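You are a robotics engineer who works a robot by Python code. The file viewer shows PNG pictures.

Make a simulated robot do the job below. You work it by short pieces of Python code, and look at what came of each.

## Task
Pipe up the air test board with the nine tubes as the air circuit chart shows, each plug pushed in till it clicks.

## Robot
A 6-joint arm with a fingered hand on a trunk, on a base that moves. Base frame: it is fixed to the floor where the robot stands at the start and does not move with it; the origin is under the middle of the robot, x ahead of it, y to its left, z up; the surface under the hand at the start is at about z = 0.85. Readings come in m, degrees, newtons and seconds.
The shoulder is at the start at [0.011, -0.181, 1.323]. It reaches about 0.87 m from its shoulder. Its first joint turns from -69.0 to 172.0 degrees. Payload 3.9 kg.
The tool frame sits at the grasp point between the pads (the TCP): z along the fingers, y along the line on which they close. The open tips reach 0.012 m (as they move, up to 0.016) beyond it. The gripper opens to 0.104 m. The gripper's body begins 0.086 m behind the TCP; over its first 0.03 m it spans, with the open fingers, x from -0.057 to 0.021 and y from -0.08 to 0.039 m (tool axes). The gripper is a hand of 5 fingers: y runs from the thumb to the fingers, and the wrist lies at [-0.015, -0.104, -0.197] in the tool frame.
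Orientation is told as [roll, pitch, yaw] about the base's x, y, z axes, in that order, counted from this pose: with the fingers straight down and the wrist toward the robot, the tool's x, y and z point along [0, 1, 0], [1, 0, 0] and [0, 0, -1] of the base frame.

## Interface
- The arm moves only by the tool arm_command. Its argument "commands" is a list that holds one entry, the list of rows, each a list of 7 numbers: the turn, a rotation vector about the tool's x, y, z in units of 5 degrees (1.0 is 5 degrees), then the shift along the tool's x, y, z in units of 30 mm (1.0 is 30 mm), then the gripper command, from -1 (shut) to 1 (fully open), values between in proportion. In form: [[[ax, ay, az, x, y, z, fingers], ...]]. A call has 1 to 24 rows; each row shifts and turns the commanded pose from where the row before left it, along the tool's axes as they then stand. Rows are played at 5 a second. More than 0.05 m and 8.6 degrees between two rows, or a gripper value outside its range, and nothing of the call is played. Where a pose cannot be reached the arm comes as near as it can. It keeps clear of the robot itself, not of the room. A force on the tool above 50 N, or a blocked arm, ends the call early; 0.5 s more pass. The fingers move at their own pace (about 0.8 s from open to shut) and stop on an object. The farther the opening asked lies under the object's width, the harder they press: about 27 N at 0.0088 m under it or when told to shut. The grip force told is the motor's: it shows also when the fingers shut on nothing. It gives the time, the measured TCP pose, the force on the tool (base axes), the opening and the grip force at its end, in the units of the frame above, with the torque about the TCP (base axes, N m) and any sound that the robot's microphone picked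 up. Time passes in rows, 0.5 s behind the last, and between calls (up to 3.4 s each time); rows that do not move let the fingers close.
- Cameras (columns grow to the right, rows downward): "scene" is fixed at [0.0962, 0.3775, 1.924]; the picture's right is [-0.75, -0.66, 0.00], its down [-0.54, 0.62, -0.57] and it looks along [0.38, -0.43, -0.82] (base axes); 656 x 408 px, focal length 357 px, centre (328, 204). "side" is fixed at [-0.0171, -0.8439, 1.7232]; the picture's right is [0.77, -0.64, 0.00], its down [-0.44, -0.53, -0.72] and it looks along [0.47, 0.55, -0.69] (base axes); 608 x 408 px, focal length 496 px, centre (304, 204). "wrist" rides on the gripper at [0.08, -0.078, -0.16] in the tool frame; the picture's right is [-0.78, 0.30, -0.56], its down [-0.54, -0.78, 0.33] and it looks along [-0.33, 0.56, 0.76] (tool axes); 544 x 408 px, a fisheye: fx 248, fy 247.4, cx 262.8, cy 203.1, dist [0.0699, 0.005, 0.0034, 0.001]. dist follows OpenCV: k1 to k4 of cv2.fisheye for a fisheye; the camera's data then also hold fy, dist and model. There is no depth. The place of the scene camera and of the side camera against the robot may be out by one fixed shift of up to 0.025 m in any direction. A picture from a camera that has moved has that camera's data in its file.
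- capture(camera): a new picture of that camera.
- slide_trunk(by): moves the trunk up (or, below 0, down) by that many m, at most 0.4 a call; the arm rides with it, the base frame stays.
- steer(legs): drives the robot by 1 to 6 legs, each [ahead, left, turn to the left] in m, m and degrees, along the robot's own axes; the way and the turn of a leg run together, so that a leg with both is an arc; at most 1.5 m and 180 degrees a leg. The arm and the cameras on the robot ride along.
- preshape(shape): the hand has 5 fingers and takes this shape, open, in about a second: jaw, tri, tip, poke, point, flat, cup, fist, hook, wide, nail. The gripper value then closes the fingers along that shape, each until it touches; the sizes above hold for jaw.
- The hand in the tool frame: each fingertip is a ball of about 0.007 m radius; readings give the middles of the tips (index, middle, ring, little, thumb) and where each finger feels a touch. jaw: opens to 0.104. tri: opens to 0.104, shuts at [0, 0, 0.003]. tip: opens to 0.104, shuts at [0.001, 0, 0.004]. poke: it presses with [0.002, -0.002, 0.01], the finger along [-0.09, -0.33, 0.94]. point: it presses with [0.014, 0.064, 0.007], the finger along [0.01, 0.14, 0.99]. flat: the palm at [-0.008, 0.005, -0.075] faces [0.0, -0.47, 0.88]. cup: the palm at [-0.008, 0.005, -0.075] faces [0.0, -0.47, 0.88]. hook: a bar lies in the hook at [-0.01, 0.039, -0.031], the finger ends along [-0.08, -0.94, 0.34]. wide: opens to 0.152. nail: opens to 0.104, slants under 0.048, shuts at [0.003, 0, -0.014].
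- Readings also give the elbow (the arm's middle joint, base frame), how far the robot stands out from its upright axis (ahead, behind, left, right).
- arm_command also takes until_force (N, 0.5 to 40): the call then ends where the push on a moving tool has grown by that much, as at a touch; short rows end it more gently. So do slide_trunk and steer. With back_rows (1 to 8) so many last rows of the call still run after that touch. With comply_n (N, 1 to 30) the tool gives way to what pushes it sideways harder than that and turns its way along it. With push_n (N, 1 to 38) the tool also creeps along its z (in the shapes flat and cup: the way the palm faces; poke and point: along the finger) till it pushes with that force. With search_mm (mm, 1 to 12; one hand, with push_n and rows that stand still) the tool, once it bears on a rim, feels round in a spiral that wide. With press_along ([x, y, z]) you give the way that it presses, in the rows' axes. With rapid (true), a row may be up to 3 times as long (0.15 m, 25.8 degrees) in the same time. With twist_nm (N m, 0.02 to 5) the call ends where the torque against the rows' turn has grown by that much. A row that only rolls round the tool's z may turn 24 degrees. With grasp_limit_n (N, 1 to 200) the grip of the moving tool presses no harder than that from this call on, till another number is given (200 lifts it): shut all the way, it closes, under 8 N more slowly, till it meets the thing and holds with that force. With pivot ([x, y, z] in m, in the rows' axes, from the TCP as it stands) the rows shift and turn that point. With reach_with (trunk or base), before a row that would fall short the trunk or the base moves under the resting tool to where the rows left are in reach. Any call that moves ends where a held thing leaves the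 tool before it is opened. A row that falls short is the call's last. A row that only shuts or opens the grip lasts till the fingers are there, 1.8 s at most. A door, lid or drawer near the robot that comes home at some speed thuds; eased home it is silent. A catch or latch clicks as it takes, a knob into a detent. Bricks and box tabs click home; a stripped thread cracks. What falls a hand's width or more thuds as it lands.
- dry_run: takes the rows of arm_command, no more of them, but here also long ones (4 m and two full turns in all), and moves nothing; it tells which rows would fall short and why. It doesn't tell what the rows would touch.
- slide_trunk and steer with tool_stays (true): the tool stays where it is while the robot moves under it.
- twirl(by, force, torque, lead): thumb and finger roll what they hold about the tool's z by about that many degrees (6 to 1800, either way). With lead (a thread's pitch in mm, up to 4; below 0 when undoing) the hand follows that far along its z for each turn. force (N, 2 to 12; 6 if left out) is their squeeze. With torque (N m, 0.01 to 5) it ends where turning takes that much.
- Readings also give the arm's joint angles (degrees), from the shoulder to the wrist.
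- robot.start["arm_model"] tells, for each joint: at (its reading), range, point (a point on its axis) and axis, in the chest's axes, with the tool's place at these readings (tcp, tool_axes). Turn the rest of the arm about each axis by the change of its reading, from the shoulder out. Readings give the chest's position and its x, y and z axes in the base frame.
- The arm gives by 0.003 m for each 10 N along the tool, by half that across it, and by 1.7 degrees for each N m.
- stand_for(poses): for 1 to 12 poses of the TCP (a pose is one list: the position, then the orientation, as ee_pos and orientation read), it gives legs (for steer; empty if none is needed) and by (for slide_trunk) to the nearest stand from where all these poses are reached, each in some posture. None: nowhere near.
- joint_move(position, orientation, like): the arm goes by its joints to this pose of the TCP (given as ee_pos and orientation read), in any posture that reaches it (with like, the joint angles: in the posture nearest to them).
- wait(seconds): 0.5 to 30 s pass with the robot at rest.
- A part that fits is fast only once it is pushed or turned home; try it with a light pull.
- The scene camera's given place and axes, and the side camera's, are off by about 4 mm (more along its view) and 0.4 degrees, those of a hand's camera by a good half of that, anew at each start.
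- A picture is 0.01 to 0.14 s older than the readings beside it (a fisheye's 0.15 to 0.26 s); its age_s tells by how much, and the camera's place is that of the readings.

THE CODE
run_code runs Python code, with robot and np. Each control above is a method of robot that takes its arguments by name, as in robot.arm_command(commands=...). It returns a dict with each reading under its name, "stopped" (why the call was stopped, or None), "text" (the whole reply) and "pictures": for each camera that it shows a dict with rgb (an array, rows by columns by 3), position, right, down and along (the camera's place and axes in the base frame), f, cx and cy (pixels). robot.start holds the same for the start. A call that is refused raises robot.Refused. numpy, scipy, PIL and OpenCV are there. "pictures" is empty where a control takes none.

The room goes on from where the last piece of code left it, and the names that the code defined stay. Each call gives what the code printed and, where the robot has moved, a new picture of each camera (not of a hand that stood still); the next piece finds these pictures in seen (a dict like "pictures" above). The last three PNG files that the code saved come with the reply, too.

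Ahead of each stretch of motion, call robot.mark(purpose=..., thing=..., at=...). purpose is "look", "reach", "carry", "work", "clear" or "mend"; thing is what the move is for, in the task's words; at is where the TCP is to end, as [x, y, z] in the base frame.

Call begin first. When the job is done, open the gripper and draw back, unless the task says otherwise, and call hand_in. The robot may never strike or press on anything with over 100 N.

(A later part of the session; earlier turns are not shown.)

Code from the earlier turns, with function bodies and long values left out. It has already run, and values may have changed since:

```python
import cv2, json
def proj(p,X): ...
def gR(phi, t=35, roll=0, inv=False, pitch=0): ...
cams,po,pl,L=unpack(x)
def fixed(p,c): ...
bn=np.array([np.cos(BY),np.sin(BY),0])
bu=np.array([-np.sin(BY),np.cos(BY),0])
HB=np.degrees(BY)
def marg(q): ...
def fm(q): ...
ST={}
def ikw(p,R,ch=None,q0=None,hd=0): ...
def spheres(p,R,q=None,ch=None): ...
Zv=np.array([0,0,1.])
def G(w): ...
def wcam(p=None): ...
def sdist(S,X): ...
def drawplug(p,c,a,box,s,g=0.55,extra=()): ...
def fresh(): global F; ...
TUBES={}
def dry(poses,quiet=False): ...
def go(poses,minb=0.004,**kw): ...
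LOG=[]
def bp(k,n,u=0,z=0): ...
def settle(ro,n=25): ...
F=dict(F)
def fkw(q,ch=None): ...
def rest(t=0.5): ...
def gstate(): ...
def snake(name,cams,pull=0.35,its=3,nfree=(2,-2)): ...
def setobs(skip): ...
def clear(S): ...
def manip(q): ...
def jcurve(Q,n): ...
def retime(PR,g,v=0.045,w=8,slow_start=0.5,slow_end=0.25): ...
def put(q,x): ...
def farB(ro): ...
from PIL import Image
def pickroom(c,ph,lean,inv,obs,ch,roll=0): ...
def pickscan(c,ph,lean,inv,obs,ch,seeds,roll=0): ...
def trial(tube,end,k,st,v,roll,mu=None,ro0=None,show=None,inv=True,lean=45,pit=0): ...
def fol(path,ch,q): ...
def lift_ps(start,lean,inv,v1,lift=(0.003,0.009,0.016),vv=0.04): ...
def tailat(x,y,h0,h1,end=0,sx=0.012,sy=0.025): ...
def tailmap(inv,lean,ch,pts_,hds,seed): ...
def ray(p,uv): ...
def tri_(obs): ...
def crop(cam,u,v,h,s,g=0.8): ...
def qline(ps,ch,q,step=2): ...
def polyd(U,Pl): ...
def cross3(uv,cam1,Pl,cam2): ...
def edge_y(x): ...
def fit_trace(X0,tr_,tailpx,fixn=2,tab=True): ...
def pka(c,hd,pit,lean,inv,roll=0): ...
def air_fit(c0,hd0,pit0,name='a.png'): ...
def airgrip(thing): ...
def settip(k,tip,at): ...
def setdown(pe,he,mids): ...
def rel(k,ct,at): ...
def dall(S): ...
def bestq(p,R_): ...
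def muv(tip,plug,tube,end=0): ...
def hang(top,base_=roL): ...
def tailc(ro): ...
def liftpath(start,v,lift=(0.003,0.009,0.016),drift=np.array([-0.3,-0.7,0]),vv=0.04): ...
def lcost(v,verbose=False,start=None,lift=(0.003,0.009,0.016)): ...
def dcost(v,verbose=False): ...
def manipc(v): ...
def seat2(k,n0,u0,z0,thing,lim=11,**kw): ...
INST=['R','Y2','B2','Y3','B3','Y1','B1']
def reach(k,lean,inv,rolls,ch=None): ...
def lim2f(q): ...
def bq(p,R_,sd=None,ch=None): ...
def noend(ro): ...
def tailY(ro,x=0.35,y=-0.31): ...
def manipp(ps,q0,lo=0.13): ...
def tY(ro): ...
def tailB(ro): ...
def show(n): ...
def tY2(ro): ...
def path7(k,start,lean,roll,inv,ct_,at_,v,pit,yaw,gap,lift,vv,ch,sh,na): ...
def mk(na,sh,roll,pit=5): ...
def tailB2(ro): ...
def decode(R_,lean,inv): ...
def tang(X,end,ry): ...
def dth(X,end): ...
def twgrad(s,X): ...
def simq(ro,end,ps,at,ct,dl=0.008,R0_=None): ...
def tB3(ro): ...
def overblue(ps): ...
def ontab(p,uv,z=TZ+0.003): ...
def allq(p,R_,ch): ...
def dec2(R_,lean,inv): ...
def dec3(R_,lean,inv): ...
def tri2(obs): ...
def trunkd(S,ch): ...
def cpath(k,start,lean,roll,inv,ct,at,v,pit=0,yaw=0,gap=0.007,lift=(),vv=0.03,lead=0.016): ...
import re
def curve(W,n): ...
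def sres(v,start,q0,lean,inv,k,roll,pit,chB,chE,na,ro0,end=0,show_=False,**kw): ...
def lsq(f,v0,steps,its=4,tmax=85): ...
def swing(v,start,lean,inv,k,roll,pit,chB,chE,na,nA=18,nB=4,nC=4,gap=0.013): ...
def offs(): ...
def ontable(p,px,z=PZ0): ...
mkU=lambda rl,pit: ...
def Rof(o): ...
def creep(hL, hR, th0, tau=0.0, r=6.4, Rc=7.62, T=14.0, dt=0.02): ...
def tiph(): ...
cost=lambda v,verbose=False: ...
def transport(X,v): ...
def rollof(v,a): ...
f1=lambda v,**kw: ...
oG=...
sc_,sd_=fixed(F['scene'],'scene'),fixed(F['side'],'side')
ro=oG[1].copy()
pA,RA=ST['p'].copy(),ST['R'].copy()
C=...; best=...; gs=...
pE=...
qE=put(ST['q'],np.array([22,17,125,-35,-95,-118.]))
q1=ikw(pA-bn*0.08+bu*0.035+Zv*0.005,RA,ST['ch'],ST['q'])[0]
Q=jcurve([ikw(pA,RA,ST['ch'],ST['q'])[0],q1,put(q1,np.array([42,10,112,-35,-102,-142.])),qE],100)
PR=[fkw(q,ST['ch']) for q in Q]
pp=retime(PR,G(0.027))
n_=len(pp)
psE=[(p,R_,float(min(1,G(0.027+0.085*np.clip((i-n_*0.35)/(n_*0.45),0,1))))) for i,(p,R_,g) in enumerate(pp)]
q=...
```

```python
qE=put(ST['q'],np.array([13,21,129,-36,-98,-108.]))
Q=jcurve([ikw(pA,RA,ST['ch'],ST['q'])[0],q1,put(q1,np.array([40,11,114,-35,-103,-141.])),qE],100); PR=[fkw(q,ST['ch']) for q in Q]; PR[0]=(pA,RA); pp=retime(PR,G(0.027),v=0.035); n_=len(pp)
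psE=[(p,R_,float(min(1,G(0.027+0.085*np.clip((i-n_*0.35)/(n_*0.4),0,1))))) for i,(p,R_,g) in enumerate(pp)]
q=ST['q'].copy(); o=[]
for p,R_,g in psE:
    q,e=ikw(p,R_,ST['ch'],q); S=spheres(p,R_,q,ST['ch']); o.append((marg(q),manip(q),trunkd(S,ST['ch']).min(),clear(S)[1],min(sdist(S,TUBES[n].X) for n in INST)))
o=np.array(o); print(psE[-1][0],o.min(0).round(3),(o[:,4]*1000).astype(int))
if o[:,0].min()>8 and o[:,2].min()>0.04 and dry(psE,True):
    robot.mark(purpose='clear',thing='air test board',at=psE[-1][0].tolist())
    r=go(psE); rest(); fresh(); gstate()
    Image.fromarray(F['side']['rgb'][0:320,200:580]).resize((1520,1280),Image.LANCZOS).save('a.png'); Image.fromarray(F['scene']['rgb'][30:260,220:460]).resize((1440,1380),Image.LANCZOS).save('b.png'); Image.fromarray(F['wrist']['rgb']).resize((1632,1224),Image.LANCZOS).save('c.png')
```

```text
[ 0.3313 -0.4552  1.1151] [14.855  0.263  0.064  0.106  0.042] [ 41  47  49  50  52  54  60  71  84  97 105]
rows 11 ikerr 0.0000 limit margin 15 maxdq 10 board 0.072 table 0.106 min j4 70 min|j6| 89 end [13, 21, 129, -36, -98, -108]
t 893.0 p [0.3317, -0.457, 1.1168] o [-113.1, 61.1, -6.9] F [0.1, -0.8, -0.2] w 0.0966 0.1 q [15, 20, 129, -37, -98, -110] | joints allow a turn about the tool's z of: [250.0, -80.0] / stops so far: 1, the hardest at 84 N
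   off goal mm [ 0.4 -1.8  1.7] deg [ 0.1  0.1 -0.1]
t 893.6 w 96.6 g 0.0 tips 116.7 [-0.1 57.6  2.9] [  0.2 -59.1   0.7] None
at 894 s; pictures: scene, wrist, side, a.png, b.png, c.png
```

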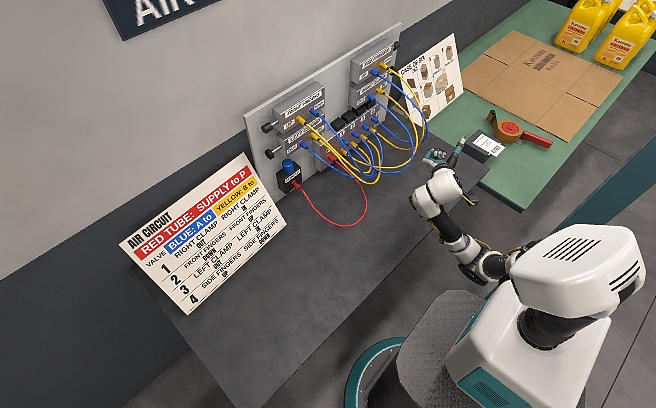

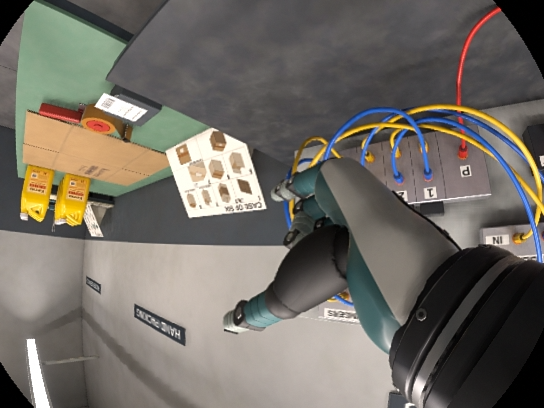

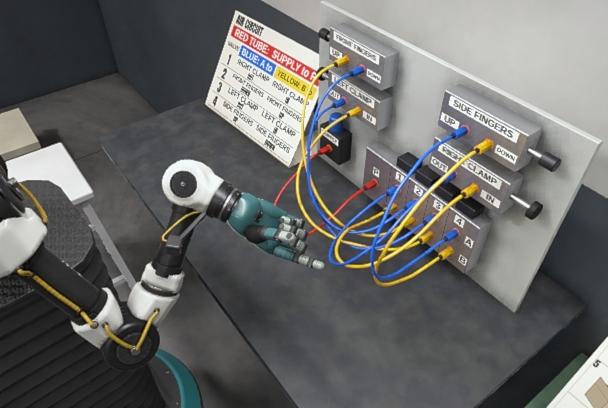

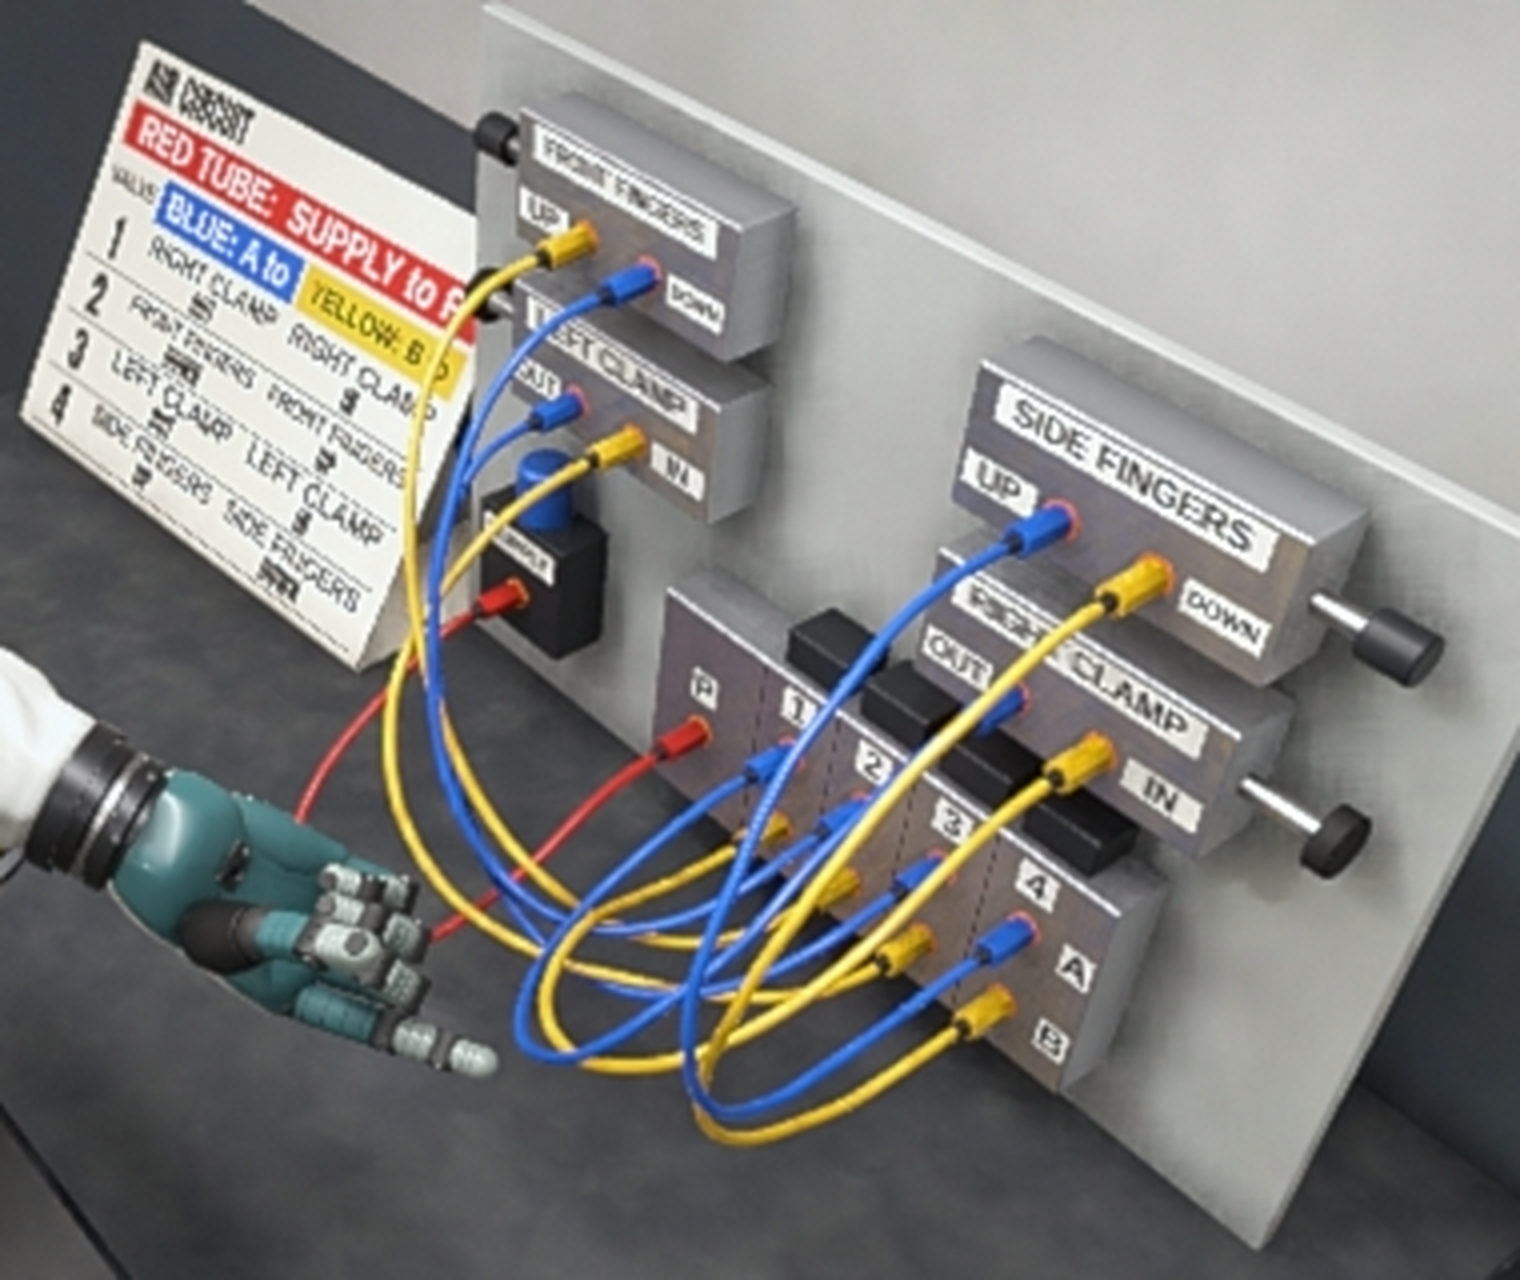

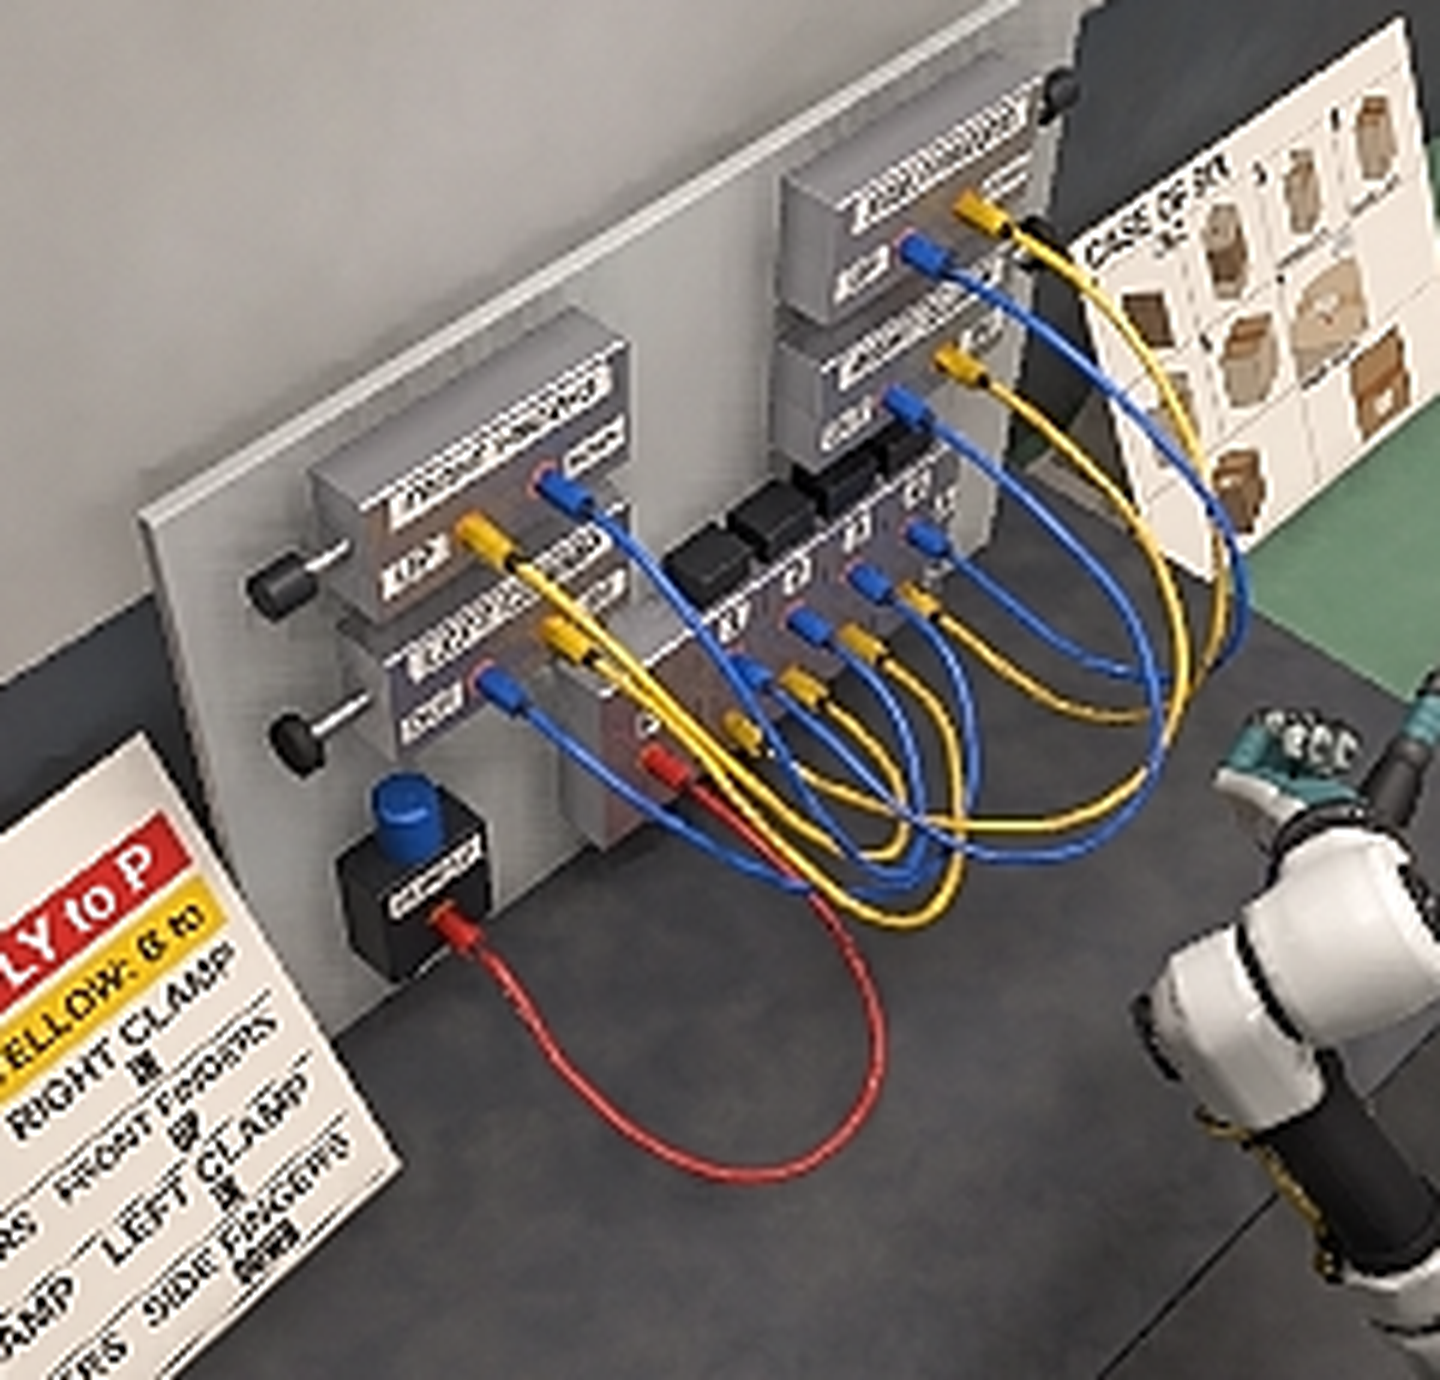

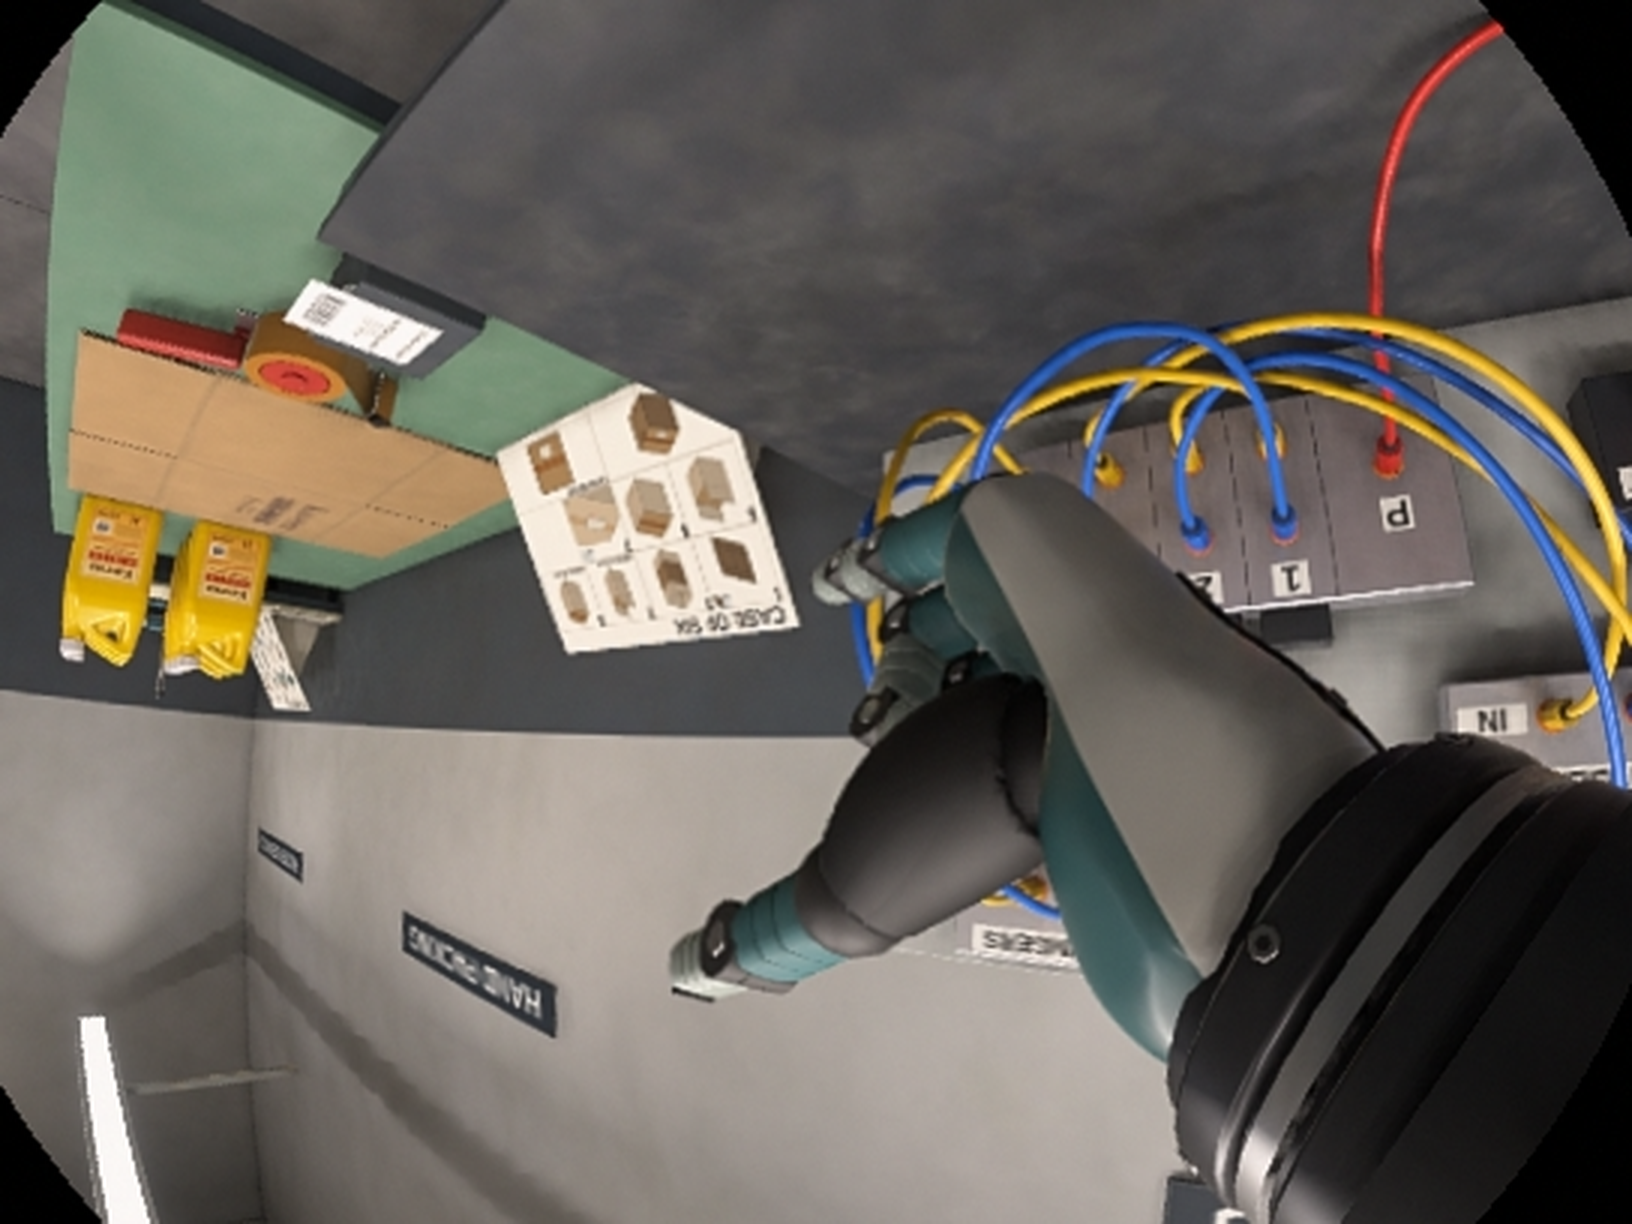

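```python
fresh(); order=['S','P','A1','RO','B1','RI','A2','FD','B2','FU','A3','LO','B3','LI','A4','SU','B4','SD']
for cam,h,s,nm in (('side',16,10,'a.png'),('scene',10,16,'b.png')):
    pc=fixed(F[cam],cam); T_=[]
    for k in order:
        c_=bp(k,-13.9); u,v=proj(pc,c_)[0]; bb=(int(u-h),int(v-h),int(u-h)+2*h,int(v-h)+2*h); im=np.ascontiguousarray(drawplug(pc,c_,bn,bb,s,0.85,[po[k]])); cv2.putText(im,k,(6,28),0,1,(255,255,255),2); T_.append(im)
    Image.fromarray(np.vstack([np.hstack(T_[i:i+6]) for i in (0,6,12)])).save(nm)
s0=robot.start['pictures']['scene']['rgb']; Image.fromarray(np.vstack([s0,F['scene']['rgb']])).resize((1312,1632),Image.LANCZOS).save('c.png')
print(sum('snap' in r_.get('text','') for r_ in LOG), ST['r']['stops so far'])
```

```text
17 1, the hardest at 84 N
at 896 s; pictures: a.png, b.png, c.png
```

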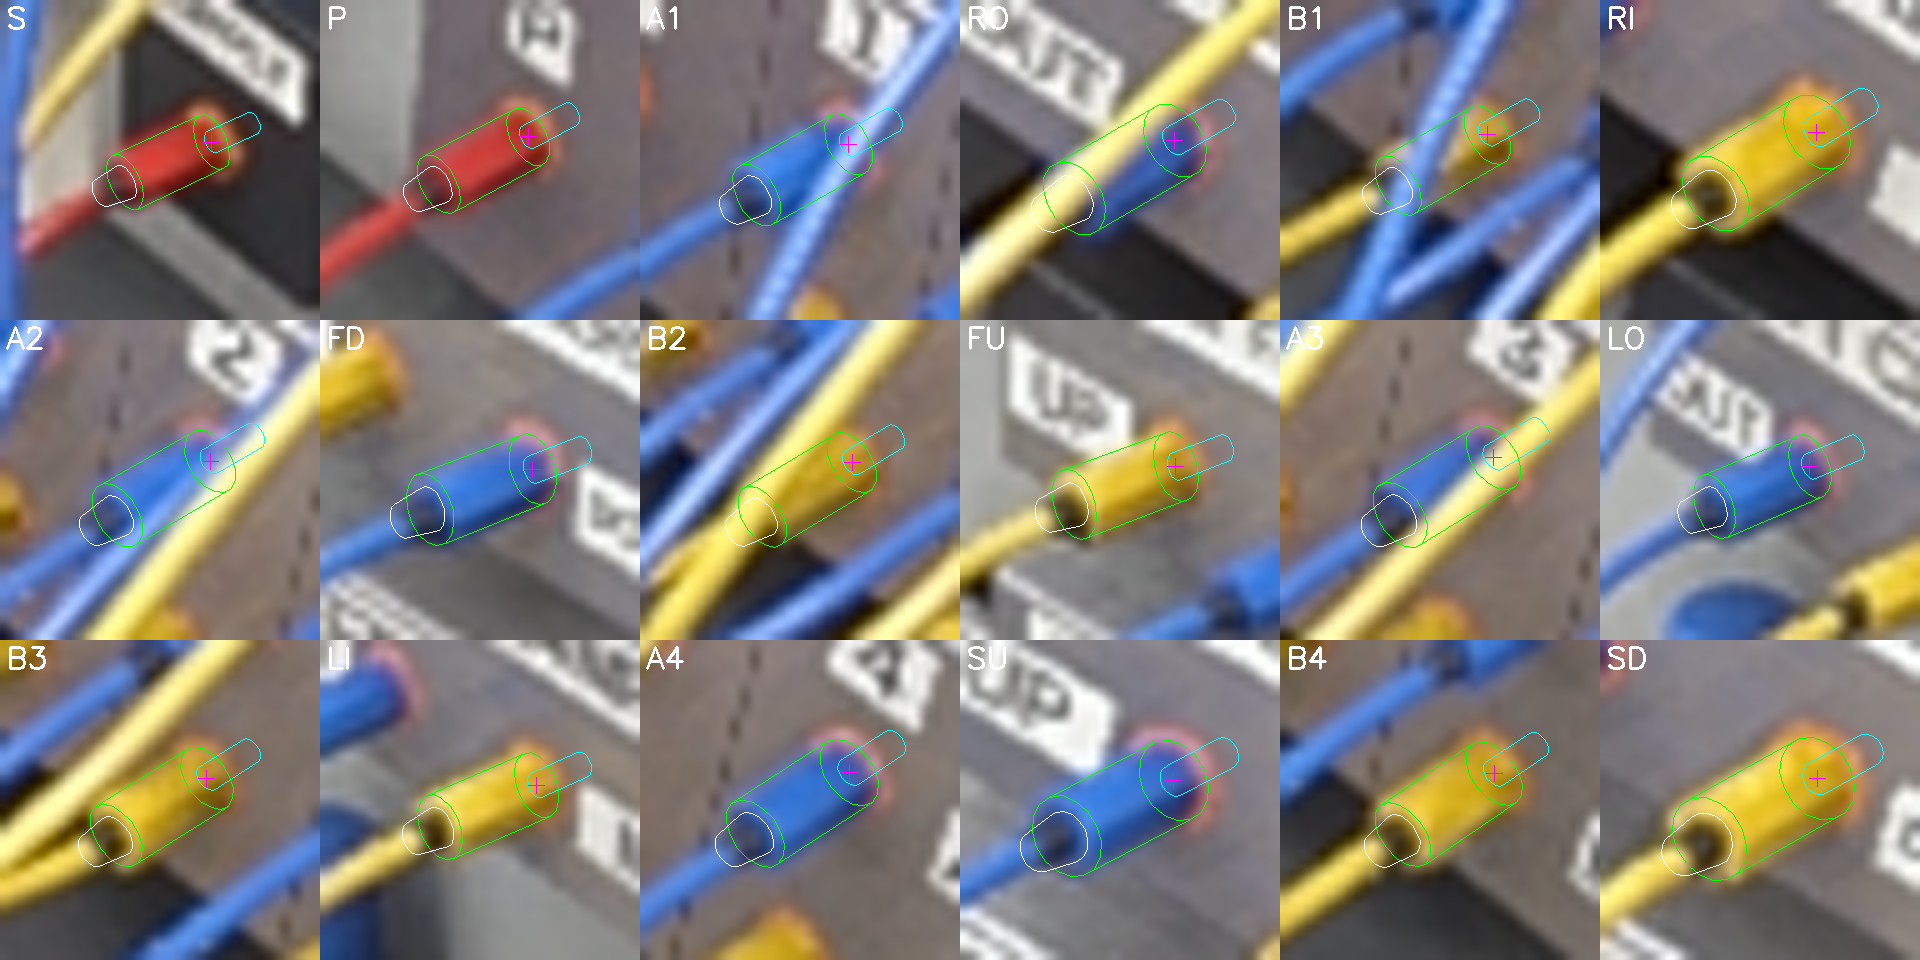

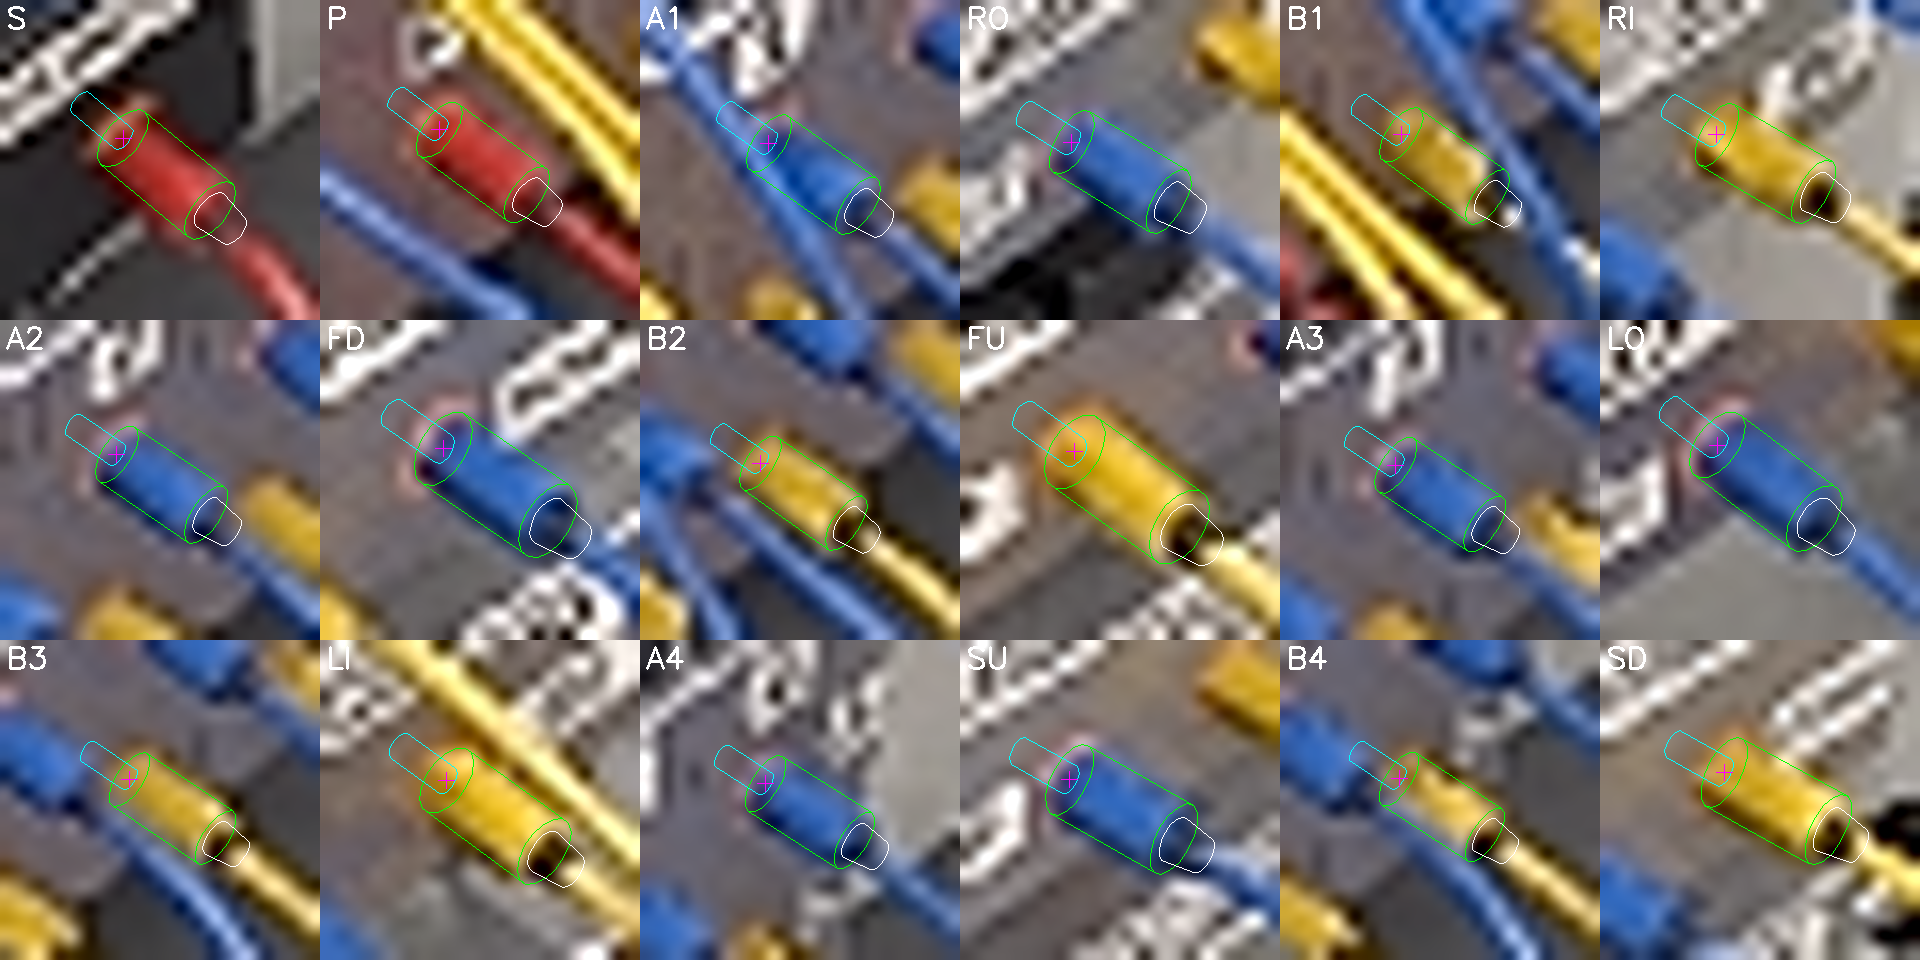

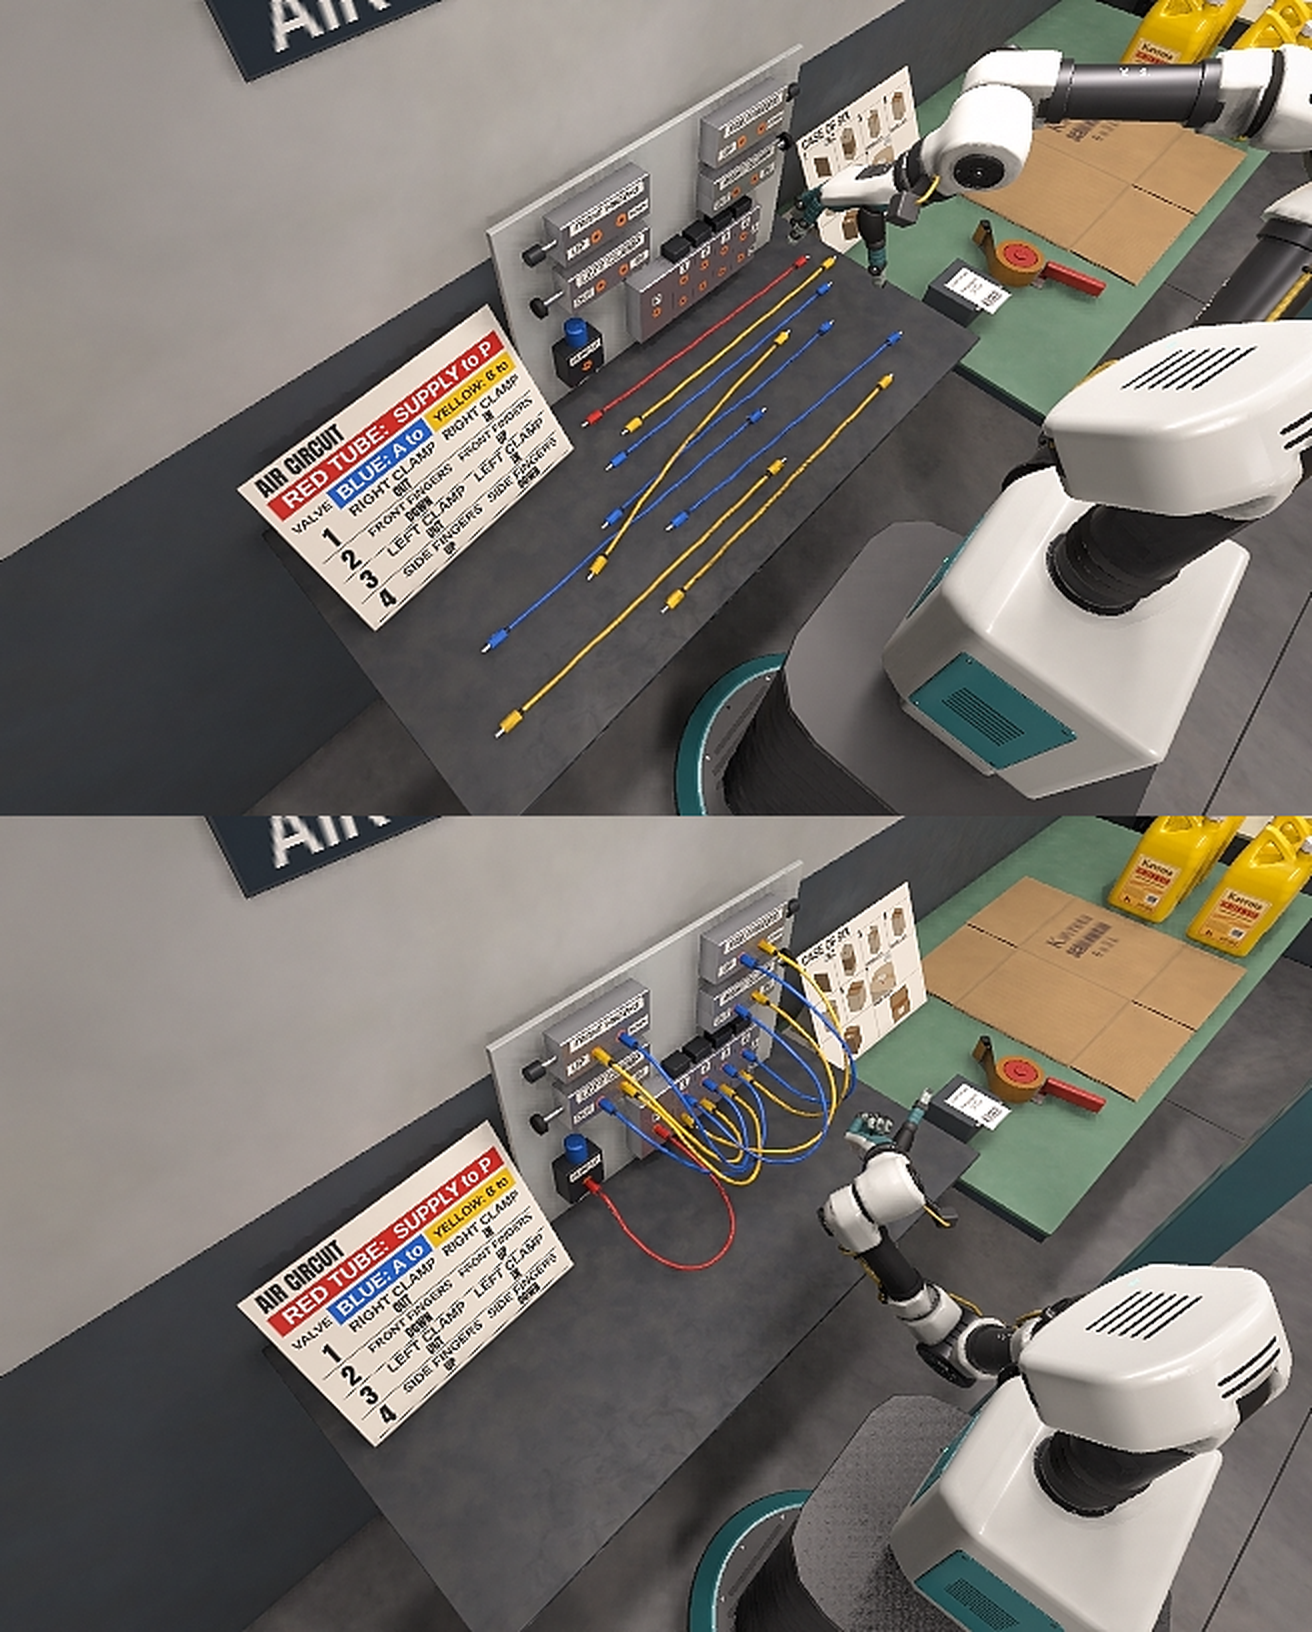

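```python
got=[]
for i,r_ in enumerate(LOG):
    m=re.search(r'heard[^\n]*',r_.get('text',''))
    if m:
        p=np.array(r_['ee_pos']); k=min(order,key=lambda k:np.linalg.norm(bp(k,-35)-p)); print(i,'t%.0f'%r_['clock'],m.group(0)[:70],k,'%.0f mm'%(np.linalg.norm(bp(k,-35)-p)*1000),r_['wrist_force'])
        if 'snap' in m.group(0): got.append(k)
print('missing',[k for k in order if k not in got],'log starts at',LOG[0].get('clock'))
```

```text
19 t127 heard: snap S 1 mm [-12.6, 0.1, -1.6]
34 t176 heard: snap LI 3 mm [-11.5, 0.9, -3.7]
51 t215 heard: snap B3 3 mm [-13.1, 0.0, -1.3]
66 t244 heard: snap A3 2 mm [-15.8, 0.6, -0.4]
76 t265 heard: thud LO 8 mm [-0.6, -0.4, 0.3]
90 t312 heard: thud LO 6 mm [-0.2, 0.6, -0.2]
91 t312 heard: thud LO 7 mm [0.5, 0.5, -0.3]
125 t369 heard: snap LO 4 mm [-16.9, 0.3, -1.3]
146 t403 heard: snap B2 4 mm [-16.3, 1.4, 0.1]
167 t440 heard: snap FU 3 mm [-15.8, 4.2, -4.2]
185 t470 heard: snap A2 3 mm [-18.6, 2.6, -1.5]
206 t506 heard: snap FD 4 mm [-17.4, 3.3, -3.5]
228 t554 heard: snap B1 1 mm [-18.1, -0.3, -0.3]
259 t610 heard: snap RI 1 mm [-12.8, 0.9, -0.6]
278 t648 heard: snap A1 3 mm [-12.8, -0.3, -0.3]
304 t696 heard: snap RO 3 mm [-13.7, 0.4, 0.0]
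323 t726 heard: snap B4 3 mm [-15.8, 1.7, -1.1]
352 t782 heard: snap SD 2 mm [-16.1, 2.9, -0.6]
377 t822 heard: snap A4 4 mm [-19.1, 0.3, -2.1]
412 t887 heard: snap SU 3 mm [-17.7, 0.4, -2.7]
missing ['P'] log starts at 80.3
at 896 s; pictures: none, as the robot has not moved
```

Request:
hand_in()

```text
Handed in.
```

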